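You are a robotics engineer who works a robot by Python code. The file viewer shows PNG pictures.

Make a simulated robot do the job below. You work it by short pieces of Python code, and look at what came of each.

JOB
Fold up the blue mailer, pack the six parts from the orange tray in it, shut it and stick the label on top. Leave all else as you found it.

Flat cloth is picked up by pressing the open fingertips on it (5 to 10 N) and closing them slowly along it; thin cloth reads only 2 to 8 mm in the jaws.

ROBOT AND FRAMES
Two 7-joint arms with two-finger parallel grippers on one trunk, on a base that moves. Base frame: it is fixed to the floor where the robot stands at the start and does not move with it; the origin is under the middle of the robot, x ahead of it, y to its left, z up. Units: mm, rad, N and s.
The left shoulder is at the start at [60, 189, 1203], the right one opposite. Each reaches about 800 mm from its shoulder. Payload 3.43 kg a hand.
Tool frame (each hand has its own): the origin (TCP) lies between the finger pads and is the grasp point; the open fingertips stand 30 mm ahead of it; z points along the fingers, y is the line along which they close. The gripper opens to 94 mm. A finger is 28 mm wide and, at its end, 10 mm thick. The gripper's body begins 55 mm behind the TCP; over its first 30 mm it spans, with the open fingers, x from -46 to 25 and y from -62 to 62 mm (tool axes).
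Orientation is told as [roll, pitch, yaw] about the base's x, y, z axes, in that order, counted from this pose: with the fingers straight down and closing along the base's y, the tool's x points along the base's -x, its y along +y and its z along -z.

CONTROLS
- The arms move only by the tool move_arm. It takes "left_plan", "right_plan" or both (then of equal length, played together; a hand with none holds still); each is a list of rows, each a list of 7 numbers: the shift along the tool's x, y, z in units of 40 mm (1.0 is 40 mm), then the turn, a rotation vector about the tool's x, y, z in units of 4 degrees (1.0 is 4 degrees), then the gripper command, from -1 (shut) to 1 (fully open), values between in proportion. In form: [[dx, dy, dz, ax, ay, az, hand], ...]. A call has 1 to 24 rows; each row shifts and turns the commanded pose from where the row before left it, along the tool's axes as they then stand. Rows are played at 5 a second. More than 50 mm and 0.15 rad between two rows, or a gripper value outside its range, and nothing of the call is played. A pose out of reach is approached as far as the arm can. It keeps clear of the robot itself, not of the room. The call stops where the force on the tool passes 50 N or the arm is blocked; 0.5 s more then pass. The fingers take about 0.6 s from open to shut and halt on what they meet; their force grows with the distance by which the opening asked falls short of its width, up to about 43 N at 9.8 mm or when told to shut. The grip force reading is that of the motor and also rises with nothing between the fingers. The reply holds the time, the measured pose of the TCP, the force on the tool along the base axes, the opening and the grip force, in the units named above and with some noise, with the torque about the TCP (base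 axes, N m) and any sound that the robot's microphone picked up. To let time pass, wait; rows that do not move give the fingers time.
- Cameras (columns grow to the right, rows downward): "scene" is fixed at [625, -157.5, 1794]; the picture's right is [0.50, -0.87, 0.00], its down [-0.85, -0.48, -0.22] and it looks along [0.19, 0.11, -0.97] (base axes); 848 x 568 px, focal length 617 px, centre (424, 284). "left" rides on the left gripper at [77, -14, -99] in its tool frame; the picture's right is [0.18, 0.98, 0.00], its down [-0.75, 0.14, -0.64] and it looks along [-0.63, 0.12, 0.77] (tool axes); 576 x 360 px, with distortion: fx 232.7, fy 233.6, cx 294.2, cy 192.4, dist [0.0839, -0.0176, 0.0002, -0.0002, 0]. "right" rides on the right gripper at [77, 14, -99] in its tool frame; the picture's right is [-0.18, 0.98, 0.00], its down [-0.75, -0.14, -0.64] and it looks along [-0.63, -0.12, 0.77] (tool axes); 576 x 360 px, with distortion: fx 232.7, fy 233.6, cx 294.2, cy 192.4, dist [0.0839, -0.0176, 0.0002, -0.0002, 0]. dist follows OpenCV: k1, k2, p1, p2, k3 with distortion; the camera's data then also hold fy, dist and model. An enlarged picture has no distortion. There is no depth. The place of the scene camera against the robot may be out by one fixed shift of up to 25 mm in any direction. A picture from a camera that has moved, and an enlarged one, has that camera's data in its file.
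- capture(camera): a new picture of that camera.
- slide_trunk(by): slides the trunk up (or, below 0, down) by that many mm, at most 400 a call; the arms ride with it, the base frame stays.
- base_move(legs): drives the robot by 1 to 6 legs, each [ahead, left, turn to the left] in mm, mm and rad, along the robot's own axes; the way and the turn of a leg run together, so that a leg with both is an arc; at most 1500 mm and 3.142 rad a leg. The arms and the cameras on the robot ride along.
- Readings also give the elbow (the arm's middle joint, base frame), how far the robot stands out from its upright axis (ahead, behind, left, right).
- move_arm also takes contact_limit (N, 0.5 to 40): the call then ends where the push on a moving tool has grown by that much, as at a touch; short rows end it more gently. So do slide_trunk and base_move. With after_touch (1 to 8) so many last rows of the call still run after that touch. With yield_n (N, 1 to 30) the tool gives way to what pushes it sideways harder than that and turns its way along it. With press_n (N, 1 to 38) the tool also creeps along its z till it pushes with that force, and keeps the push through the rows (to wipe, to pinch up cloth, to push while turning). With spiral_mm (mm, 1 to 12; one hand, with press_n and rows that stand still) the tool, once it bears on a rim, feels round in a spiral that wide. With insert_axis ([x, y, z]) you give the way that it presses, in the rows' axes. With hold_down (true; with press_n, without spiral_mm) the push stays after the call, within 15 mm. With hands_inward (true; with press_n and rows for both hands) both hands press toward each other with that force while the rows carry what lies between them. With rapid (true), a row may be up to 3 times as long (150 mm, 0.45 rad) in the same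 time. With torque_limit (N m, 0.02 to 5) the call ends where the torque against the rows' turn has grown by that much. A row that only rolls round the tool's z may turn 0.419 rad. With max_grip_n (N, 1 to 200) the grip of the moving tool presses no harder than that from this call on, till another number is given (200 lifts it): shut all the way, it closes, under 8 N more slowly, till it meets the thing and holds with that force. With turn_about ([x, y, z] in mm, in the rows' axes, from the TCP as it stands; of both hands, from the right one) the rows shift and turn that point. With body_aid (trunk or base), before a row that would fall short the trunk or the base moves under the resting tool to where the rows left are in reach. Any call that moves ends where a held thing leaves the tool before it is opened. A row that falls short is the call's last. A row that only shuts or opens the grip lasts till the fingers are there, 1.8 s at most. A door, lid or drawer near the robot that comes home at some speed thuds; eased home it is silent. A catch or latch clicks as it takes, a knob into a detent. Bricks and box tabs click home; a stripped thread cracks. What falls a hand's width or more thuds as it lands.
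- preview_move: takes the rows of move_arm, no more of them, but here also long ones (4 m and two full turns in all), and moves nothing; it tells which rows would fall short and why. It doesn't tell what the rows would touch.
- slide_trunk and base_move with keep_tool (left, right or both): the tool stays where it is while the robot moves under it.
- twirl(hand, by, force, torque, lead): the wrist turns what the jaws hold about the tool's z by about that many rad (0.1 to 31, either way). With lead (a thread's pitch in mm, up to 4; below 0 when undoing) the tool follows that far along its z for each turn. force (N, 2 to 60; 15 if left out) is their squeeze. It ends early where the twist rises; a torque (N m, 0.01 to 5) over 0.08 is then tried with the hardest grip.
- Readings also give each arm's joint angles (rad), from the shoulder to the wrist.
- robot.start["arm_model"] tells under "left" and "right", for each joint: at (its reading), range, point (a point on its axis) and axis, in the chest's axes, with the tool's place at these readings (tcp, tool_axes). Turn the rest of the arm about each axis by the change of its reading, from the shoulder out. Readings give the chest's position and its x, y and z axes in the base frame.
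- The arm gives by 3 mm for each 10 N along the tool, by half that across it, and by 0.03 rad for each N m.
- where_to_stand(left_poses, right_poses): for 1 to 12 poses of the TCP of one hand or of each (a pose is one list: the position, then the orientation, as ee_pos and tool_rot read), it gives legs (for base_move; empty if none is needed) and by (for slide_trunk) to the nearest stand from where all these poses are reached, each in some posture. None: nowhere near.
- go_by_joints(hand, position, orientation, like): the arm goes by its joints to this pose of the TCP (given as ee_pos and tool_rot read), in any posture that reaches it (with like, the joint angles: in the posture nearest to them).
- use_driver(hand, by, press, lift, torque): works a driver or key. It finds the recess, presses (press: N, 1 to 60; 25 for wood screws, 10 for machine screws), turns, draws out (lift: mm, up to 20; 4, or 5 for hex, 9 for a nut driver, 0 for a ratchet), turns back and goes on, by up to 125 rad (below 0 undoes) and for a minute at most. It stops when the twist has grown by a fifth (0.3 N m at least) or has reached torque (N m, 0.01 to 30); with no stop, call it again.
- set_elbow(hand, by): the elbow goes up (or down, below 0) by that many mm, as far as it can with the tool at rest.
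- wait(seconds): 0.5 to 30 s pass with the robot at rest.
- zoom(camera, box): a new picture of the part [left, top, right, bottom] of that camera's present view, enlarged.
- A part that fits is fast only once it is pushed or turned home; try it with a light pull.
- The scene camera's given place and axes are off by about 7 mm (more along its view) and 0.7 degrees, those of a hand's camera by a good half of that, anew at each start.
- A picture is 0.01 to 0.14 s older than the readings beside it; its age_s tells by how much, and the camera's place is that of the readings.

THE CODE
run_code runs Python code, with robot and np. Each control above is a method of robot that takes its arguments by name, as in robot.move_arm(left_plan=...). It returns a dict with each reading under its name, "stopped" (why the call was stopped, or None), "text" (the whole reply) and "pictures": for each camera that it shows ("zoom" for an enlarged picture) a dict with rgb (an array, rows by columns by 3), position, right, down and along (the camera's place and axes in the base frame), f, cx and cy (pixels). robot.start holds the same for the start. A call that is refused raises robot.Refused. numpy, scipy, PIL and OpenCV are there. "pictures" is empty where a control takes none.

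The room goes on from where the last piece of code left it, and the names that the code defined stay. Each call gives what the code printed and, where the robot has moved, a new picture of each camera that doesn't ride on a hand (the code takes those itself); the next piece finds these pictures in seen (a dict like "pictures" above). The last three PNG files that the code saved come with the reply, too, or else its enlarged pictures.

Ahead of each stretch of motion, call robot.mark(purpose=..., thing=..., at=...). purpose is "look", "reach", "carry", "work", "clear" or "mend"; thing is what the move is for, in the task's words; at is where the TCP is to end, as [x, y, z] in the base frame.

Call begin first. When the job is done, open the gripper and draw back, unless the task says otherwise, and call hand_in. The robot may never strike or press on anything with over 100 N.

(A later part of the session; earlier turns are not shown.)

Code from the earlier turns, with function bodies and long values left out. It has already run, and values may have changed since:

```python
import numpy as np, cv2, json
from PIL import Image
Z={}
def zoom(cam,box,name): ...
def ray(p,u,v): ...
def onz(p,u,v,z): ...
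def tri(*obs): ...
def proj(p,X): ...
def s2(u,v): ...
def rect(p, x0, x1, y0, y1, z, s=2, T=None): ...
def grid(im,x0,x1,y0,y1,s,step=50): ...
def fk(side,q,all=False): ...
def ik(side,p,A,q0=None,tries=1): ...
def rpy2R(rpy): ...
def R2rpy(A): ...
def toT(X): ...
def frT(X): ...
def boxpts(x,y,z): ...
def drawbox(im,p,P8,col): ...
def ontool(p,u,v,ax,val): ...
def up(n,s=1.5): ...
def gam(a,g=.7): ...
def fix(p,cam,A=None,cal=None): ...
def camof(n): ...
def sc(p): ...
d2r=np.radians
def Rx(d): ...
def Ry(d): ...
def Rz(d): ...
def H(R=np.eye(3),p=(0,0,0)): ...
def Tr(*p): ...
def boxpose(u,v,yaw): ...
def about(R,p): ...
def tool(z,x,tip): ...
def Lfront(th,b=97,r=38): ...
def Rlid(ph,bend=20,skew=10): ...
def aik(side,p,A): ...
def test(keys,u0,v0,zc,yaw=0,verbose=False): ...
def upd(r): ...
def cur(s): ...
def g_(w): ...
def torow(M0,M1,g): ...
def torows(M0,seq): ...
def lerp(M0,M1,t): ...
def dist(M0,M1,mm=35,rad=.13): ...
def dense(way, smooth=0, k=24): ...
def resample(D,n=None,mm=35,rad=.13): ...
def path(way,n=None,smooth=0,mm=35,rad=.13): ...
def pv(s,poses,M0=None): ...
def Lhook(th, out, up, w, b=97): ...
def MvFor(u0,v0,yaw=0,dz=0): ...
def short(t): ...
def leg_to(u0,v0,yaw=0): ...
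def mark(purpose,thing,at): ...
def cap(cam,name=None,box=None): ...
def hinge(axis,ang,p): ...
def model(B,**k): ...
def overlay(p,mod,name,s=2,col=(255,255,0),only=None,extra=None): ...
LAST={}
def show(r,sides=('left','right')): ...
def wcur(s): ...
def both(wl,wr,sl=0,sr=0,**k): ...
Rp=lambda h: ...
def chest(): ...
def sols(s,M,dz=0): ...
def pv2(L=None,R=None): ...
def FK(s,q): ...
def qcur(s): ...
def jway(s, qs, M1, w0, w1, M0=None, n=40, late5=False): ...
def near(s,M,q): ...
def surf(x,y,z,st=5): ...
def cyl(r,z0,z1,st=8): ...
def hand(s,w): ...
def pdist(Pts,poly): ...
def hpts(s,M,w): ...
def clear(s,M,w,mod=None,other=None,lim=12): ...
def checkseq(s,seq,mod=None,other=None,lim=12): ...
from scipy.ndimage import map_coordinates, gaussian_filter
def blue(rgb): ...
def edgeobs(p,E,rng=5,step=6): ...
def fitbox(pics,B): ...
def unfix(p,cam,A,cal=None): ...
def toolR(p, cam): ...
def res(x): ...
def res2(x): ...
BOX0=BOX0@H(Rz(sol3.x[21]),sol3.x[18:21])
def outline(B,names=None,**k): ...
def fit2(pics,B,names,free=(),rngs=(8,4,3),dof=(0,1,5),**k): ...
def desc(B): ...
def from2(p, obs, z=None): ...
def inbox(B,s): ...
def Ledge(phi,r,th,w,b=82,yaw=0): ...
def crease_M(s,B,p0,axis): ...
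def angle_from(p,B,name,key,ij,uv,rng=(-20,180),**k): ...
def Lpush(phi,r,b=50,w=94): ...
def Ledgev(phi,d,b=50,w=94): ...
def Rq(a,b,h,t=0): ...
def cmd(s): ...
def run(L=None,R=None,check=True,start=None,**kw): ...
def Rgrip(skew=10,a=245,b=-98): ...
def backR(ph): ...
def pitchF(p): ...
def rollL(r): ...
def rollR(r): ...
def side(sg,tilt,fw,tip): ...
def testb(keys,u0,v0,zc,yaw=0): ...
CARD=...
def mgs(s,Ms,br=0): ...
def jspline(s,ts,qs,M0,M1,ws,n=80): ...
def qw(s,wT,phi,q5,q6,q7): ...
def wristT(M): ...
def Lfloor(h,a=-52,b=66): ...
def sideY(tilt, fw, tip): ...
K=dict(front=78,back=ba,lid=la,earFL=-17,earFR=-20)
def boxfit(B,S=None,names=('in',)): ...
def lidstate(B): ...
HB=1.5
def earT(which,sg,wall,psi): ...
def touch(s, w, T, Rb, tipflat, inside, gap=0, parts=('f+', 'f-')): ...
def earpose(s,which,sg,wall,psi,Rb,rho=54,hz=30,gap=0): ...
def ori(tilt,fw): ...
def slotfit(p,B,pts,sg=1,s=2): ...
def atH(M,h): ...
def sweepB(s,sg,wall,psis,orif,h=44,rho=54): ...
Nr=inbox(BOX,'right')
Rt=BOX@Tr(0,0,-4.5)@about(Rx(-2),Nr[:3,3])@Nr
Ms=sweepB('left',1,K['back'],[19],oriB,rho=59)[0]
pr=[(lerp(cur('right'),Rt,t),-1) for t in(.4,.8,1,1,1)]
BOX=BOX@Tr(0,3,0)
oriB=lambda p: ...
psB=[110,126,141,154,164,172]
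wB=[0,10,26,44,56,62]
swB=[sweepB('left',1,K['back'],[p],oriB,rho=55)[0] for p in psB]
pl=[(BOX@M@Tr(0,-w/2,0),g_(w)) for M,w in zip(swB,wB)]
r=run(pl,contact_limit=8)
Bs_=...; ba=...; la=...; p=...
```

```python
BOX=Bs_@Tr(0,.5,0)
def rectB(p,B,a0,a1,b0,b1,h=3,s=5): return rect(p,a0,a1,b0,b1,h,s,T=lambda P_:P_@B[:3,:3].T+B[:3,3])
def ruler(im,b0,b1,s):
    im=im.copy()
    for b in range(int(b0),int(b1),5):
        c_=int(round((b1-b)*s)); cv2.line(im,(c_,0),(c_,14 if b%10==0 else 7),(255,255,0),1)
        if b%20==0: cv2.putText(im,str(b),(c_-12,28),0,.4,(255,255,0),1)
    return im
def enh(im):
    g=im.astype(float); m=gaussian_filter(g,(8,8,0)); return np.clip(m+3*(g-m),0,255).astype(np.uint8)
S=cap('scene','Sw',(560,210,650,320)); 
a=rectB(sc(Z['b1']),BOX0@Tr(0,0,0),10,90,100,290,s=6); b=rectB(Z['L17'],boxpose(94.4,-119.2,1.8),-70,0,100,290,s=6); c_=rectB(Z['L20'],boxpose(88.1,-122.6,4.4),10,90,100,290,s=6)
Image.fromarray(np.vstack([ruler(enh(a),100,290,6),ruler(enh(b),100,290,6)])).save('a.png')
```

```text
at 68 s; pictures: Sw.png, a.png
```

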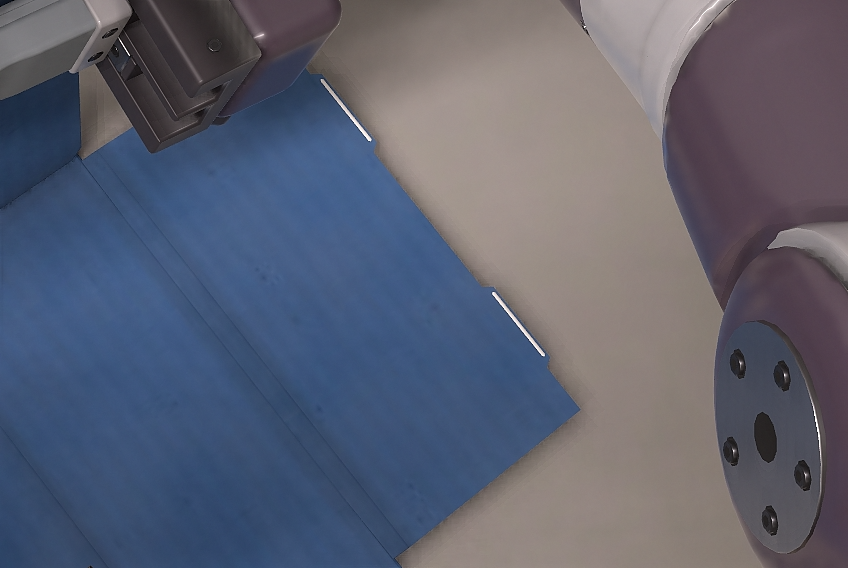

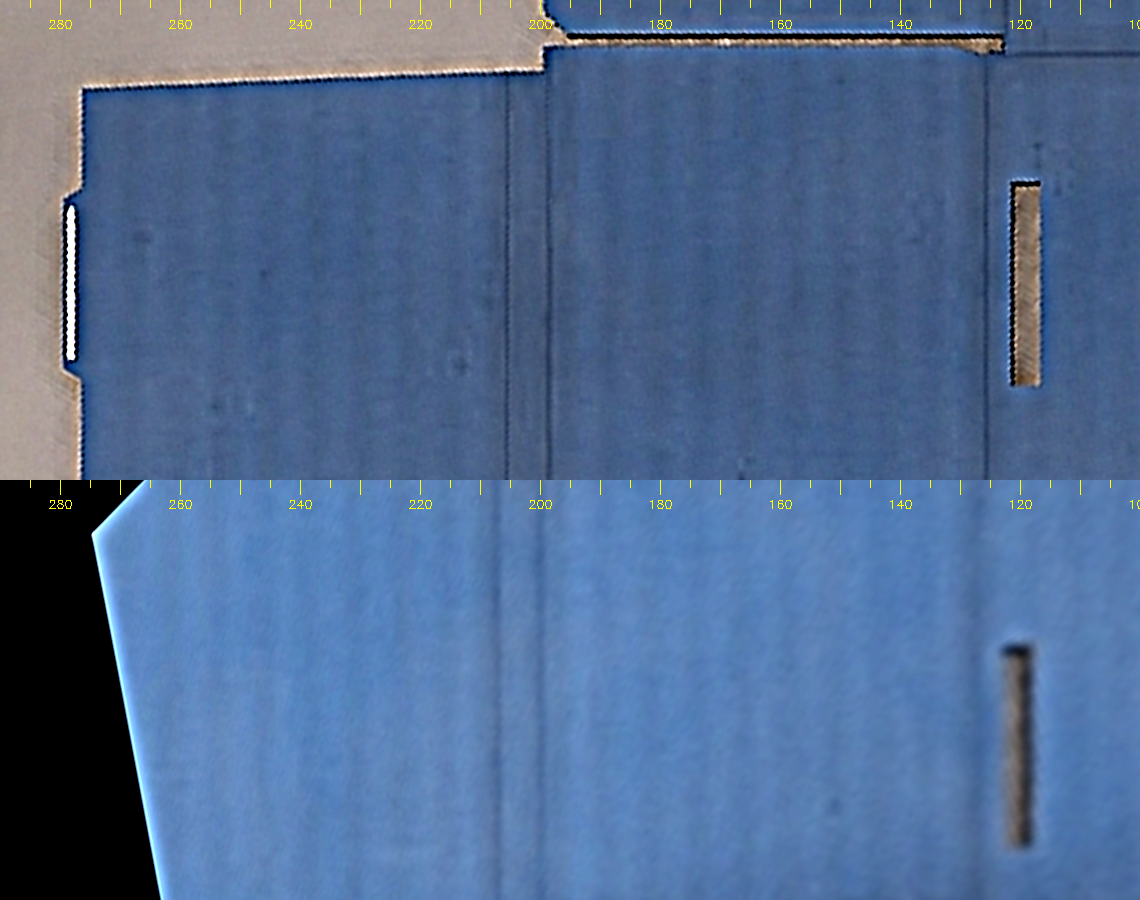

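```python
import inspect
def model(B,**k):
    g=lambda n:k.get(n,0.); out={}
    def add(n,M,pts): out[n]=(np.c_[np.array(pts,float),np.full(len(pts),HB+k.get('off',.9)),np.ones(len(pts))]@(B@M).T)[:,:3]
    add('base',np.eye(4),[(-82.5,-125.7),(82.5,-125.7),(82.5,125.7),(-82.5,125.7)])
    F=hinge('y',g('front'),(-82.5,0)); Kk=hinge('y',-g('back'),(82.5,0)); Ld=Kk@hinge('y',-g('lid'),(154.3,0)); Tk=Ld@hinge('y',-g('tuck'),(312.7,0))
    add('front',F,[(-82.5,-122.5),(-153.7,-122.5),(-153.7,122.5),(-82.5,122.5)])
    add('back',Kk,[(82.5,-122.4),(154.3,-122.4),(154.3,122.4),(82.5,122.4)])
    add('lid',Ld,[(154.3,-114.5),(312.7,-114.5),(312.7,114.5),(154.3,114.5)])
    add('tuck',Tk,[(312.7,-110),(362,-110),(375,-102),(380.5,-87),(380.5,87),(375,102),(362,110),(312.7,110)])
    for s,n in((1,'L'),(-1,'R')):
        S=lambda pts:[(a,s*b) for a,b in pts]
        ear=[(85.5,122.5),(85.5,195),(88.7,199.5),(136,199.5),(148.5,175),(151,122.5)]
        add('earF'+n,F@hinge('x',s*g('earF'+n),(0,s*122.5)),S([(-a,b) for a,b in ear]))
        add('earB'+n,Kk@hinge('x',s*g('earB'+n),(0,s*122.5)),S(ear))
        add('wing'+n,Ld@hinge('x',s*g('wing'+n),(0,s*114.5)),S([(157,114.5),(161,129),(174,149),(196,167),(223.5,179),(284,179),(305.5,114.5)]))
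        O,Sp,I=sideT(s,g('out'+n),g('sp'+n),g('in'+n))
        add('out'+n,O,S([(-82.7,125.7),(-82.7,198.6),(82.7,198.6),(82.7,125.7)]))
        add('sp'+n,Sp,S([(-78.5,198.6),(-78.5,205.6),(78.5,205.6),(78.5,198.6)]))
        add('in'+n,I,S([(-78.5,205.6),(-75,276.2),(-58,276.2),(-57,279.2),(-28,279.2),(-27,276.2),(27,276.2),(28,279.2),(57,279.2),(58,276.2),(75,276.2),(78.5,205.6)]))
        for t in(1,-1): add('slot'+n+str(t),np.eye(4),S([(t*26.3,116.8),(t*60,116.8),(t*60,121.6),(t*26.3,121.6)]))
    return out
def sideT(s,al,b1,b2):
    O=hinge('x',s*al,(0,s*125.7)); Sp=O@hinge('x',s*b1,(0,s*198.6)); return O,Sp,Sp@hinge('x',s*b2,(0,s*205.6))
AW=-30
def hookpose(sg,al,tilt,depth=22,a=AW,extra=0):
    # shut fingers, upper face through the wall's end edge, the tip 'depth' past it
    E=(sideT(sg,al,0,0)[2]@[a,sg*(279.2+extra),0,1])[:3]; M=side(sg,tilt,0,(0,0,0)); Rb=M[:3,:3]
    return H(Rb,E+Rb@np.array([0,sg*10,depth-30]))
preW=BOX@Tr(0,22,-4)@hookpose(1,0,40)
M0=cur('left'); push=Tr(*(BOX[:3,0]*3))@M0
way=[(push,62),(BOX@sideY(3,0,(42,80,50)),30),(BOX@sideY(3,0,(25,96,84)),5),(BOX@about(Rz(28),(0,150,0))@sideY(6,0,(0,150,104)),0),(BOX@about(Rz(-25),(-25,260,0))@side(1,24,0,(-25,260,70)),0),(BOX@side(1,37,0,(AW,305,20)),0),(preW,0)]
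pl=[(push,g_(62)),(push,g_(62))]+path(way,smooth=8,mm=36); print(len(pl))
K.update(earBL=88)
checkseq('left',pl[5:],{**model(BOX,**K),**CARD},('right',cur('right'),6),lim=12)
print(pv2(pl))
print(mgs('left',[BOX@hookpose(1,a,t) for a,t in((0,40),(25,40),(50,40),(75,30))],1))
```

```text
19
every row is in reach
[0.34, 0.31, 0.26, 0.4]
at 68 s; pictures: scene
```

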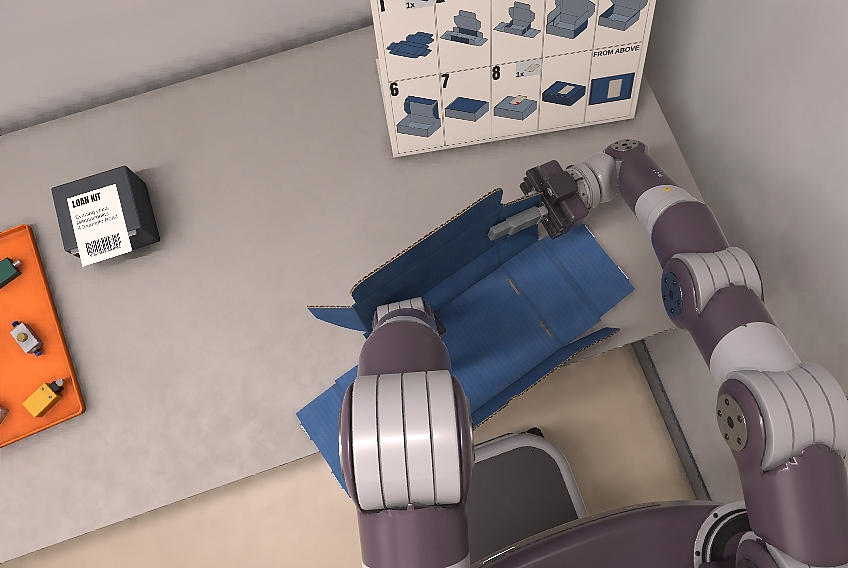

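```python
R0c=LAST['right']; pr=[]
for i in range(len(pl)):
    t=np.clip((i-7)/6,0,1); an=d2r(70.7+13.3*t); d=BOX[:3,:3]@(72*np.array([np.cos(an)-np.cos(d2r(70.7)),0,np.sin(an)-np.sin(d2r(70.7))]))
    pr.append((Tr(*d)@R0c,-1))
mark('reach','blue mailer left side wall',preW)
r=run(pl,pr,start=['right'])
if r:
    BOX=boxfit(BOX); ba,la=lidstate(BOX); K.update(back=ba,lid=la)
    p=cap('left','L25'); overlay(p,model(BOX,**K),'o1'); S=cap('scene','S25',(290,300,500,440)); overlay(S,model(BOX,**K),'o2',s=1.3)
```

```text
t 72.3 stopped None ["left joints allow a turn about the tool's z of: [1.396, -4.712]", "right joints allow a turn about the tool's z of: [2.269, -3.84]", 'stops so far: 2, the hardest at 67 N']
left T [-41.5 123.8  -6.7] err [ 3.1  0.3 -2.4] 0.5deg F [-0.5 -0.4  0.6] M [-0.03  0.   -0.02] w 0.0 33.4 q [ 0.88  0.95  0.52  1.75  1.06  0.66 -1.69]
right T [ 196.3 -269.6  156. ] err [ 1.  -1.8  0.2] 2.2deg F [ 1.5 -2.6  6.2] M [ 0.93  0.31 -0.1 ] w 6.5 42.8 q [ 0.22  1.32  0.54  0.53 -1.75 -1.89  0.8 ]
fit (array([  66.2, -164.6,    0. ]), array([ 0. ,  0. , 12.9])) {} [46] 0.36
back 75.2 len 70.7 lid 86.5 yaw -5.2
at 72 s; pictures: scene, o1.png, S25.png, o2.png
```

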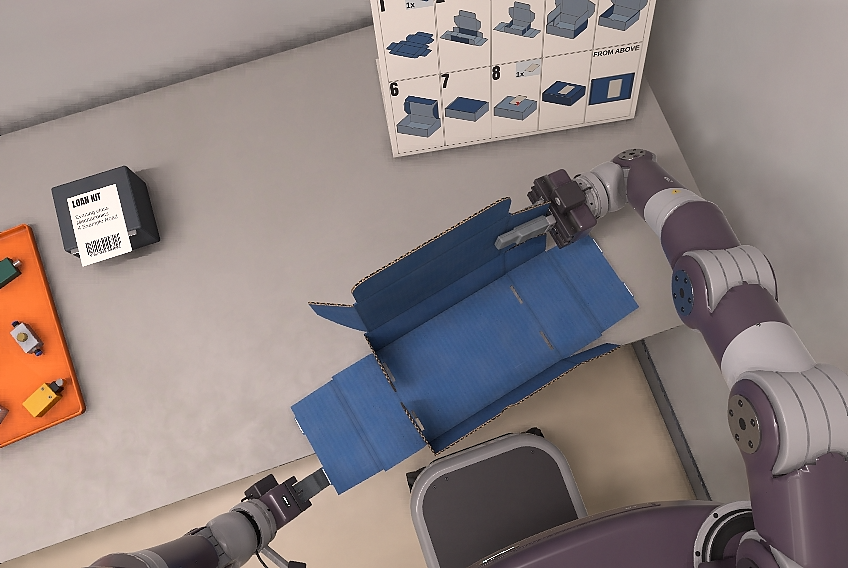

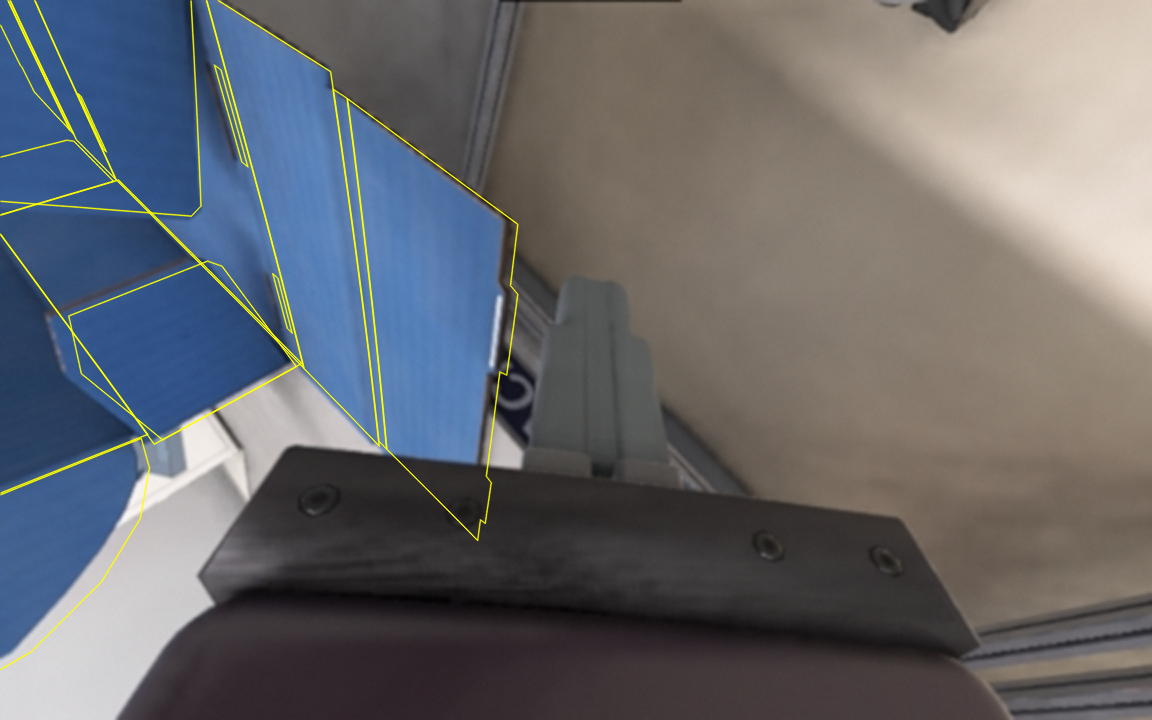

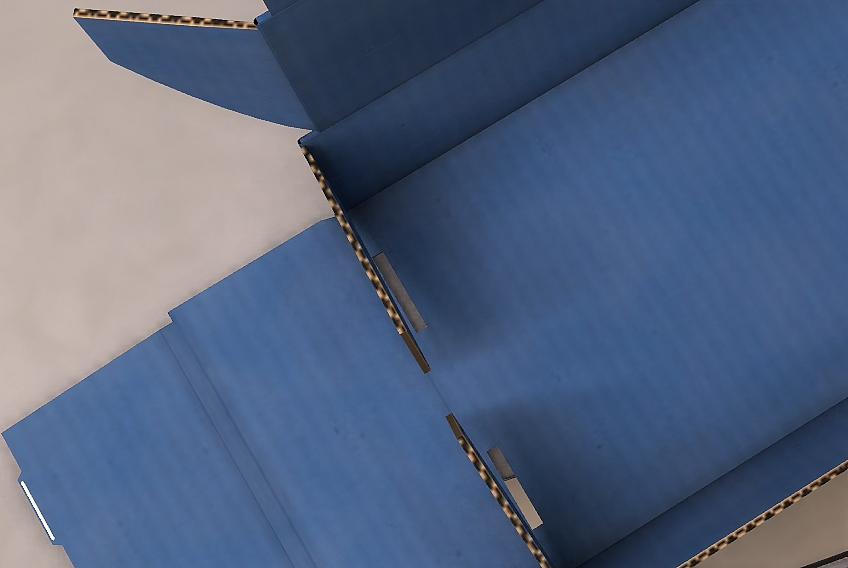

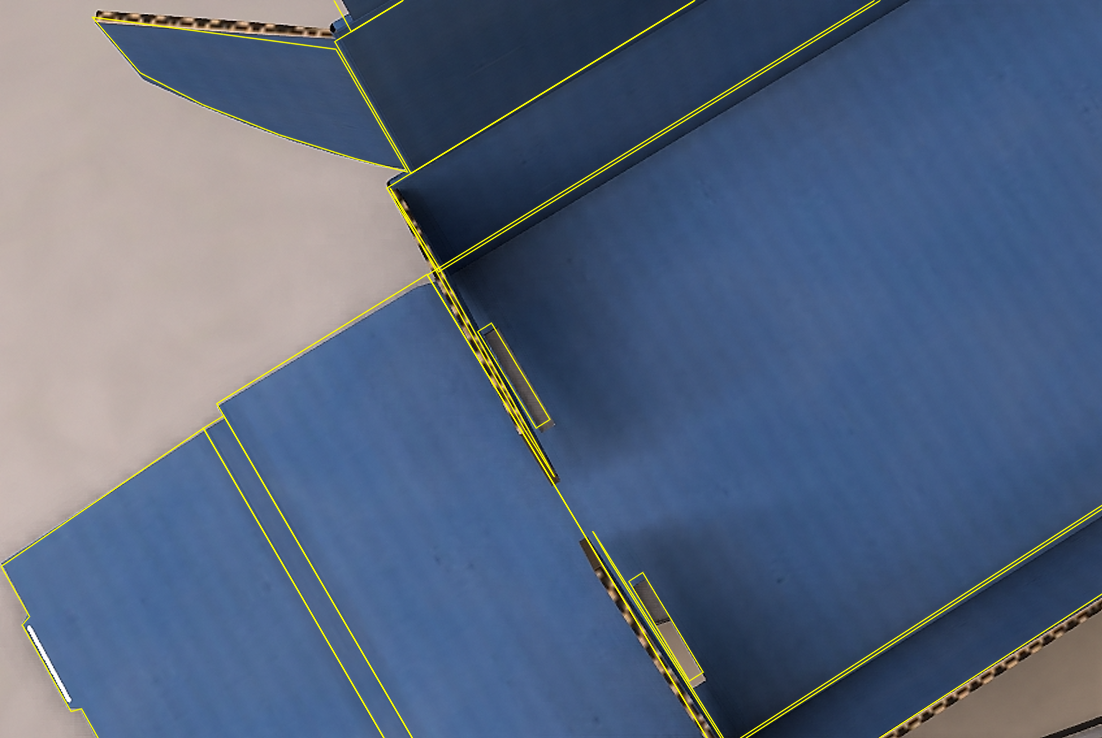

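```python
AW=-36
def rot_lid(M,B,ba0,ba1,dl,dz=0):
    p0=np.array([82.5+72*np.cos(d2r(ba0)),0,1.5+72*np.sin(d2r(ba0))]); p1=np.array([82.5+72*np.cos(d2r(ba1)),0,1.5+72*np.sin(d2r(ba1))+dz])
    return B@Tr(*(p1-p0))@about(Ry(-dl),p0)@np.linalg.inv(B)@M
R0c=LAST['right']
pr=[(rot_lid(R0c,BOX,75.2,75.2+9.5*t,13*t,-2*t),-1) for t in(.25,.5,.75,1)]
hk=BOX@Tr(0,0,-7)@hookpose(1,0,40,depth=22,a=AW)
pl=[(lerp(cur('left'),hk,t),-1) for t in(.3,.6,.85,1)]
checkseq('left',pl,model(BOX,**K),lim=10)
mark('reach','blue mailer left side wall',hk)
r=run(pl,pr,start=['right'])
if r:
    BOX=boxfit(BOX); ba,la=lidstate(BOX); K.update(back=ba,lid=la)
    p=cap('left','L26'); overlay(p,model(BOX,**K),'o1'); S=cap('scene','S26',(290,300,500,440)); overlay(S,model(BOX,**K),'o2',s=1.3)
```

```text
left 1 {'f-/inL': 9.2}
left 2 {'f-/inL': 6.1}
left 3 {'f-/inL': 4.3}
t 73.4 stopped None ["left joints allow a turn about the tool's z of: [1.571, -4.712]", "right joints allow a turn about the tool's z of: [2.618, -3.665]", 'stops so far: 2, the hardest at 67 N']
left T [-35.8 113.7  -6.4] err [-1.8  1.7  0.9] 0.2deg F [ 0.5 -0.2  0.1] M [0.   0.04 0.02] w 0.0 33.3 q [ 0.82  0.95  0.52  1.75  1.05  0.66 -1.66]
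right T [ 165.4 -274.4  158.4] err [0.1 0.3 4.3] 2.1deg F [ 0.  -2.8 12. ] M [0.74 0.33 0.13] w 6.5 43.3 q [ 0.24  1.2   0.69  0.57 -1.8  -1.92  0.48]
fit (array([  62.9, -164.5,    0. ]), array([ 0. ,  0. , 12.1])) {} [59] 0.27
back 80.8 len 73.3 lid 99.9 yaw -4.6
at 73 s; pictures: scene, o1.png, S26.png, o2.png
```

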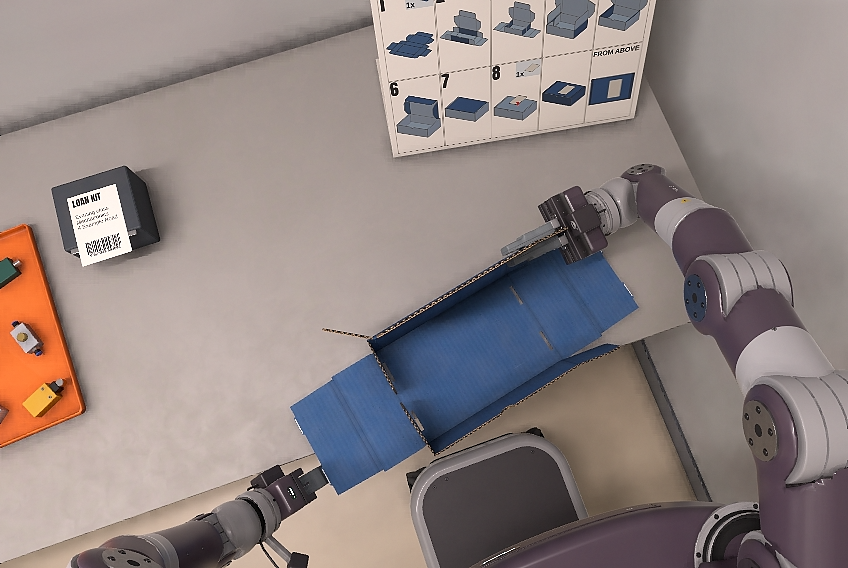

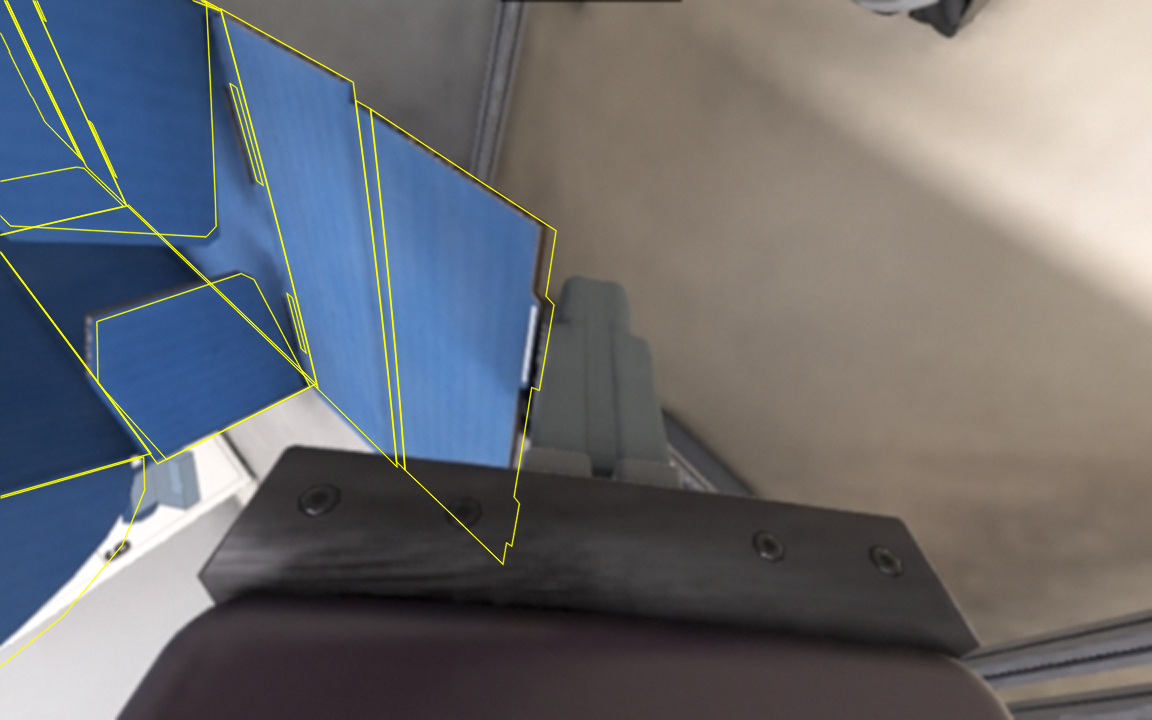

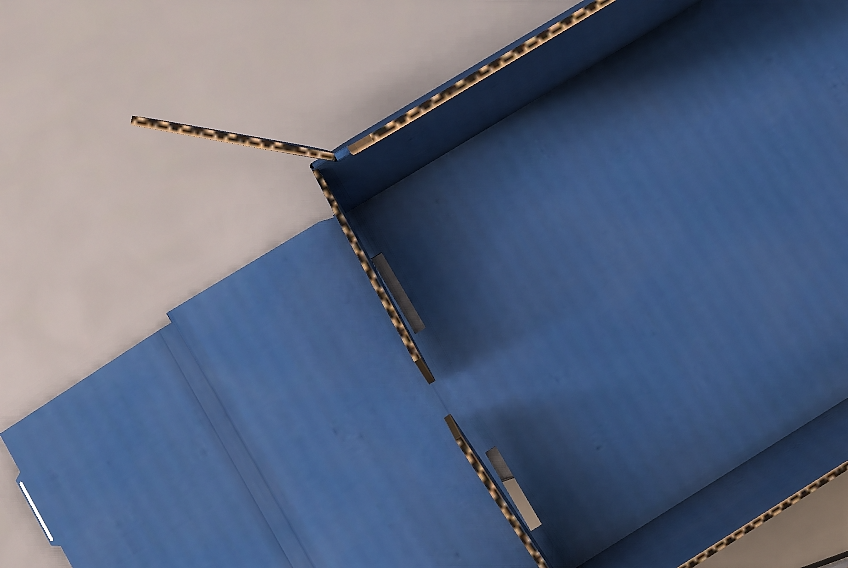

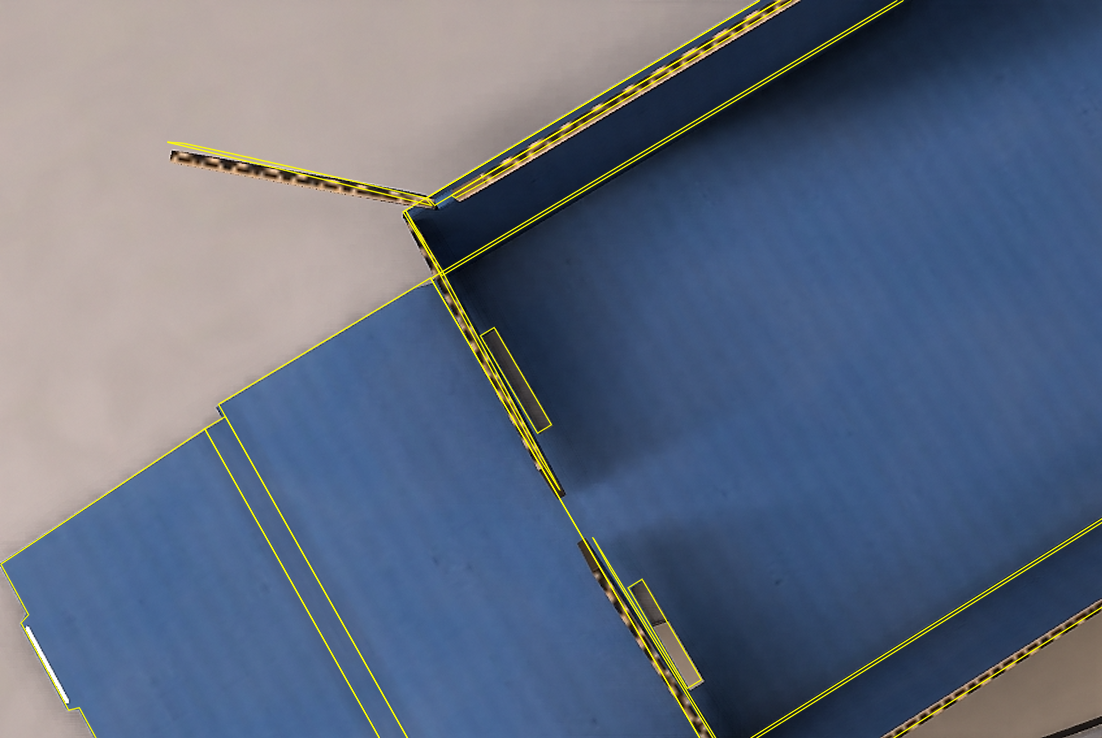

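```python
BL=BOX@Tr(0,-1.5,0)
def innerpose(s,sg,al,b1,b2,tilt,w,sd,a,fw=0,gap=0):
    T=sideT(sg,al,b1,b2)[2]; Rb=side(sg,tilt,fw,(0,0,0))[:3,:3]; fn='f-' if sg>0 else 'f+'
    tip=(T@[a,sg*(205.6+sd),-6,1])[:3]; M=H(Rb,tip-Rb@np.array([0,-sg*(w/2+5),30]))
    N=np.linalg.inv(T)@M; F=hand(s,w)[fn]@N[:3,:3].T+N[:3,3]; ok=(sg*F[:,1]>205.6)&(sg*F[:,1]<277)
    return Tr(*(T[:3,2]*(-F[ok,2].max()-gap)))@M
seq=[];ks=[]
for al in(3,12,22,32,42):
    seq.append((BL@hookpose(1,al,40,22+al*.05,AW),-1)); ks.append(dict(outL=al))
for al,tl,a,bb in((50,38,-34,3),(61,35,-30,3),(72,32,-26,4),(82,29,-22,4),(89,27,-20,6)):
    seq.append((BL@innerpose('left',1,al,bb,bb,tl,0,52,a),-1)); ks.append(dict(outL=al,spL=bb,inL=bb))
for M,g in seq: print((np.linalg.inv(BL)@M@[0,-5,30,1])[:3].round(),end=' ')
checkseq('left',seq,[{k:v for k,v in model(BL,**{**K,**k_}).items()} for k_ in ks],('right',cur('right'),6),lim=10)
print(pv2(seq))
```

```text
[-36. 269. -12.] [-36. 265.  11.] [-36. 258.  37.] [-36. 245.  60.] [-36. 229.  81.] [-34. 211. 102.] [-30. 190. 117.] [-26. 165. 128.] [-22. 142. 133.] [-20. 122. 133.] left 0 {'f-/inL': 1.6}
left 1 {'f-/inL': 1.9}
left 2 {'f-/inL': 2.1}
left 3 {'f-/inL': 2.3}
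left 4 {'f-/inL': 2.4}
left 5 {'f-/inL': 2.4}
left 6 {'f-/inL': 2.4}
left 7 {'f-/inL': 2.4}
left 8 {'f-/inL': 2.4}
left 9 {'f-/inL': 2.4}
every row is in reach
at 73 s; pictures: scene
```

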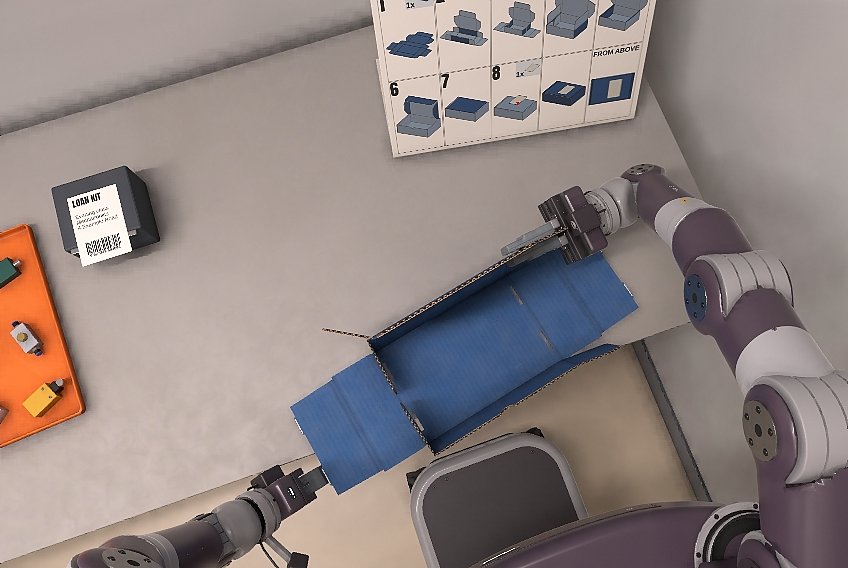

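```python
mark('work','blue mailer left side wall',seq[-1][0])
r=run(seq[:5],contact_limit=10)
if r:
    show(r,['right']); p=cap('left','L27'); overlay(p,model(BL,**{**K,**ks[4]}),'o1'); S=cap('scene','S27',(270,290,540,470)); overlay(S,model(BOX,**{**K,**ks[4]}),'o2',s=1.3)
```

```text
t 78.5 stopped None ["left joints allow a turn about the tool's z of: [1.571, -4.538]", 'stops so far: 2, the hardest at 67 N']
left T [-25.3  70.4 101.3] err [-0.5 -2.7  0.1] 0.3deg F [ 0.6  0.7 -0.6] M [ 0.05 -0.02  0.05] w 0.0 33.5 q [ 0.69  0.57  0.48  2.05  1.06  0.71 -1.52]
t 78.5 stopped None ["left joints allow a turn about the tool's z of: [1.571, -4.538]", 'stops so far: 2, the hardest at 67 N']
right T [ 165.7 -274.2  158.3] err [0.4 0.4 4.2] 2.0deg F [ 1.  -1.6 11.7] M [0.79 0.2  0.09] w 6.5 42.1 q [ 0.24  1.21  0.69  0.57 -1.81 -1.92  0.48]
at 79 s; pictures: scene, o1.png, S27.png, o2.png
```

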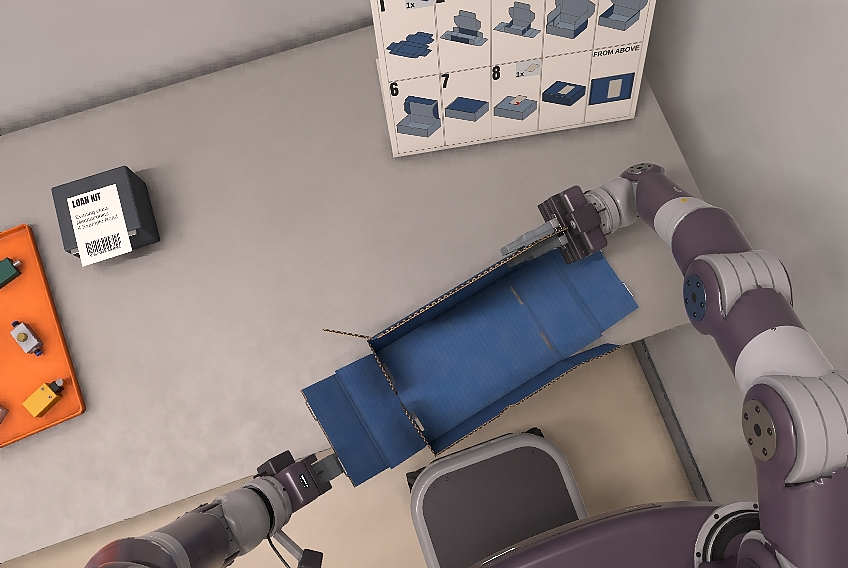

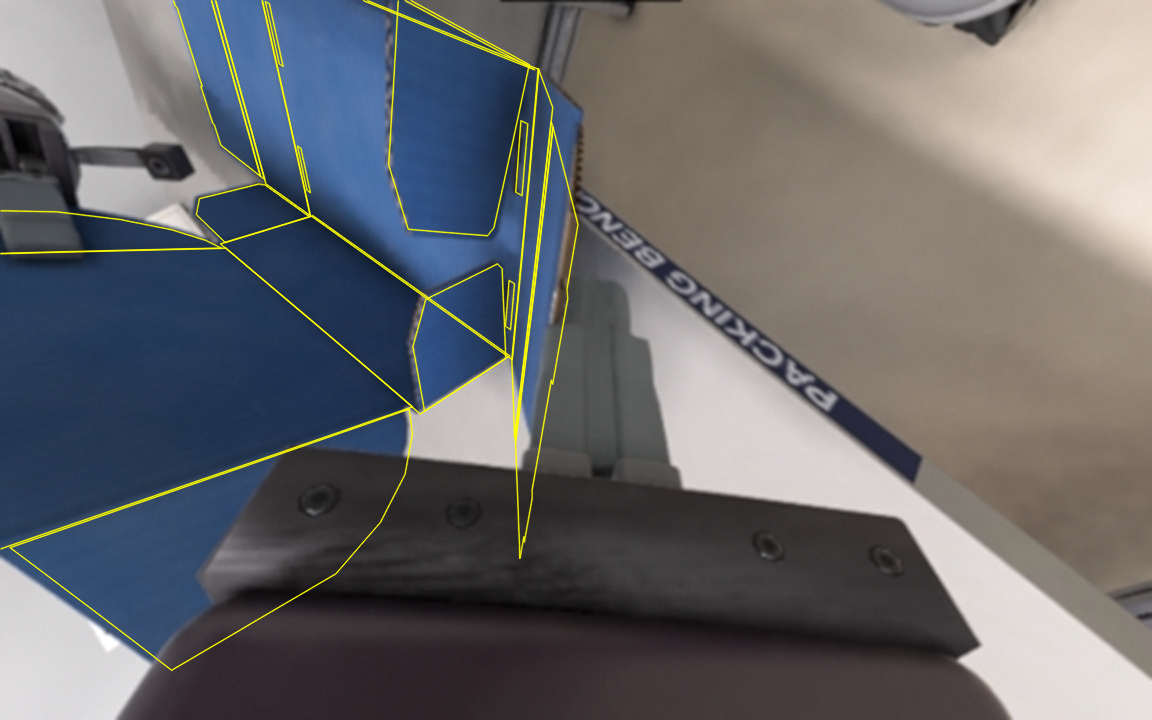

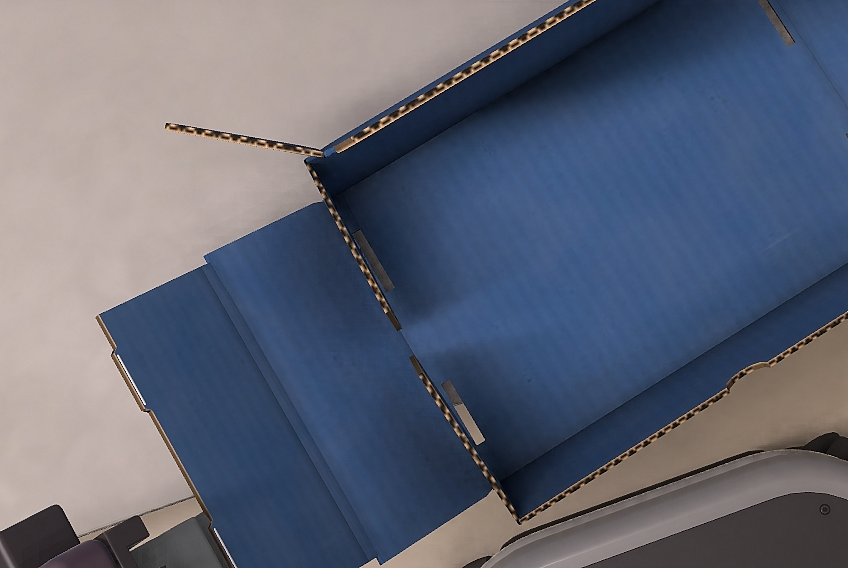

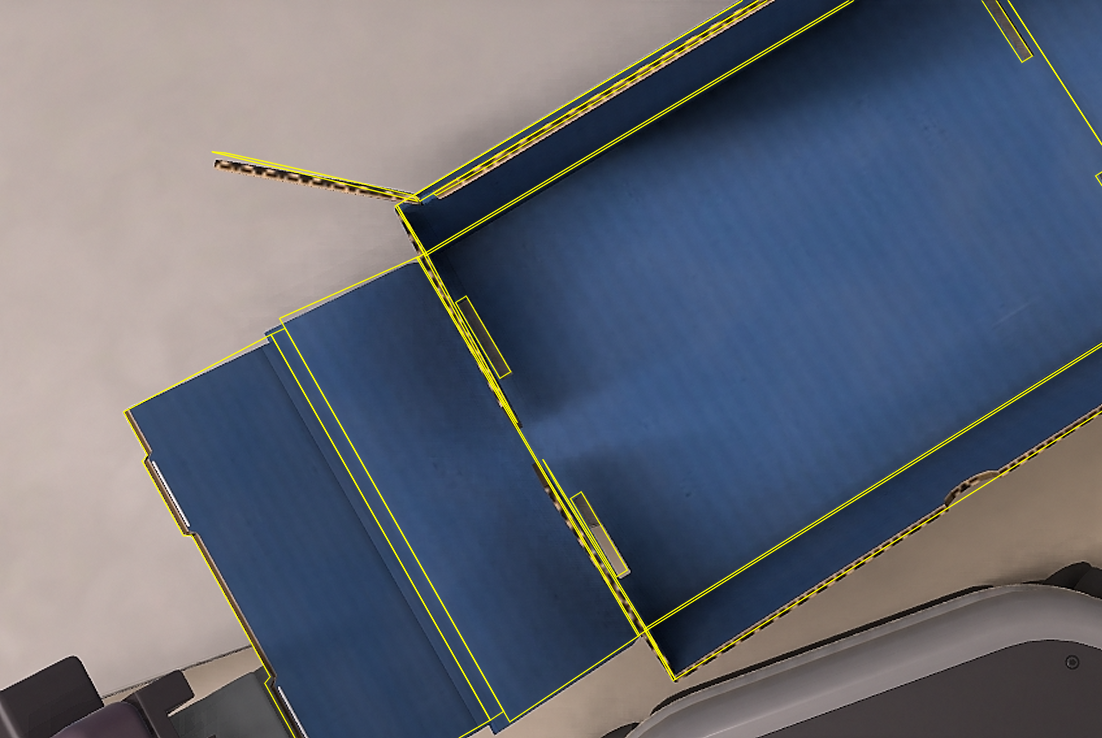

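```python
def straddle(s,sg,gam,tilt,sd,a,gapo=1.0,b1=None):
    b1=min(gam/2,90) if b1 is None else b1; fo_='f+' if sg>0 else 'f-'; w=50.
    for _ in range(8):
        M=innerpose(s,sg,90,b1,gam-b1,tilt,w,sd,a); F=hand(s,w)[fo_]@M[:3,:3].T+M[:3,3]
        ok=F[:,2]<max(76,F[:,2].min()+3); d=(sg*F[ok,1]).min()-(127.2+gapo); w-=d/np.cos(d2r(tilt))
    return M,w,round(float(F[:,2].min()),1)
seq=[];ks=[]
for al,tl,a,bb in((42,38,-34,11),(53,35,-31,12),(64,32,-27,12),(75,29,-24,13),(85,27,-21,14)):
    seq.append((BL@innerpose('left',1,al,bb,bb,tl,0,50,a),-1)); ks.append(dict(outL=al,spL=bb,inL=bb))
for gm,tl,w,a in((38,25,18,-19),(54,22,38,-17),(70,20,54,-15)):
    seq.append((BL@innerpose('left',1,90,gm/2,gm/2,tl,w,50,a),g_(w))); ks.append(dict(outL=90,spL=gm/2,inL=gm/2))
for gm,tl,a in((85,17,-13),(98,14,-12)):
    M,w,hl=straddle('left',1,gm,tl,50,a,gapo=4 if gm<90 else 1.5); print(gm,round(w,1),hl); seq.append((BL@M,g_(w))); ks.append(dict(outL=90,spL=gm/2,inL=gm/2))
mods=[model(BL,**{**K,**k_}) for k_ in ks]
checkseq('left',seq,mods,('right',cur('right'),6),lim=10)
print([round(pdist(np.linspace(m['inL'][-1],m['inL'][-2],30),m['lid']),1) for m in mods])
print(pv2(seq))
```

```text
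85 57.6 65.2
98 55.0 58.4
left 0 {'f-/inL': 2.4}
left 1 {'f-/inL': 2.4}
left 2 {'f-/inL': 2.4}
left 3 {'f-/inL': 2.4}
left 4 {'f+/inL': 8.8, 'f-/inL': 2.4}
left 5 {'f-/inL': 2.4}
left 6 {'f-/inL': 2.4}
left 7 {'f+/earFL': 8.8, 'f+/outL': 7.1, 'f+/spL': 7.3, 'f+/inL': 9.3, 'f-/inL': 2.4}
left 8 {'f+/earFL': 8.3, 'f+/outL': 6.4, 'f+/spL': 7.6, 'f-/inL': 2.4}
left 9 {'f+/earFL': 5.8, 'f+/outL': 3.9, 'f+/spL': 6.6, 'f-/inL': 2.4}
[np.float64(72.1), np.float64(59.3), np.float64(46.1), np.float64(16.7), np.float64(5.2), np.float64(6.9), np.float64(9.4), np.float64(12.5), np.float64(13.6), np.float64(13.8)]
every row is in reach
at 79 s; pictures: scene
```

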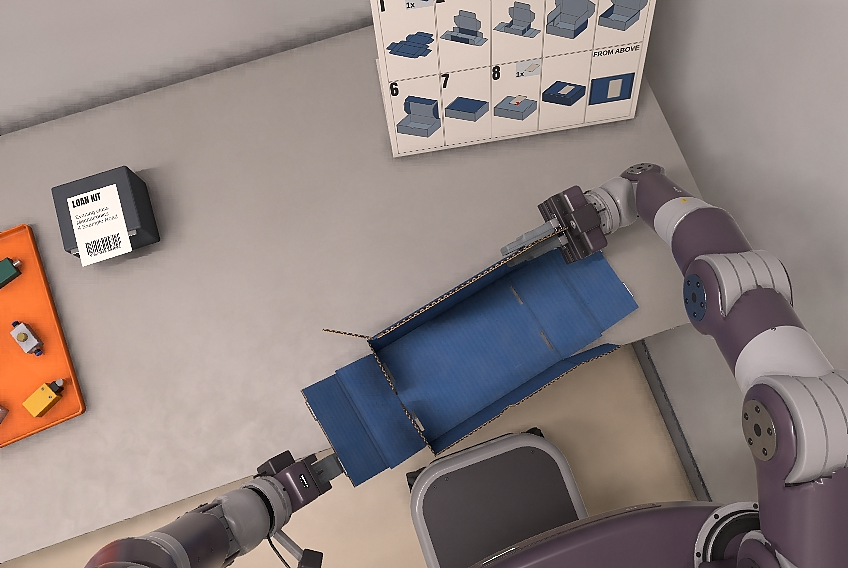

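```python
r=run(seq[:7],contact_limit=10)
if r:
    show(r,['right']); p=cap('left','L28'); overlay(p,model(BL,**{**K,**ks[6]}),'o1'); S=cap('scene','S28',(270,290,540,470)); overlay(S,model(BOX,**{**K,**ks[6]}),'o2',s=1.3)
```

```text
t 85.5 stopped None ["left joints allow a turn about the tool's z of: [2.618, -4.189]", 'stops so far: 2, the hardest at 67 N']
left T [ 22.8 -55.6 131.5] err [ 0.8 -0.6  0.4] 0.3deg F [-0.7 -0.6  3.4] M [-0.16  0.01 -0.04] w 38.2 0.7 q [ 0.01  0.37  0.43  2.15  1.33  0.39 -1.1 ]
t 85.5 stopped None ["left joints allow a turn about the tool's z of: [2.618, -4.189]", 'stops so far: 2, the hardest at 67 N']
right T [ 165.6 -274.2  158.2] err [0.3 0.5 4.1] 2.1deg F [ 0.   0.7 11.5] M [0.7  0.13 0.12] w 6.5 43.3 q [ 0.24  1.2   0.69  0.57 -1.81 -1.92  0.48]
at 85 s; pictures: scene, o1.png, S28.png, o2.png
```

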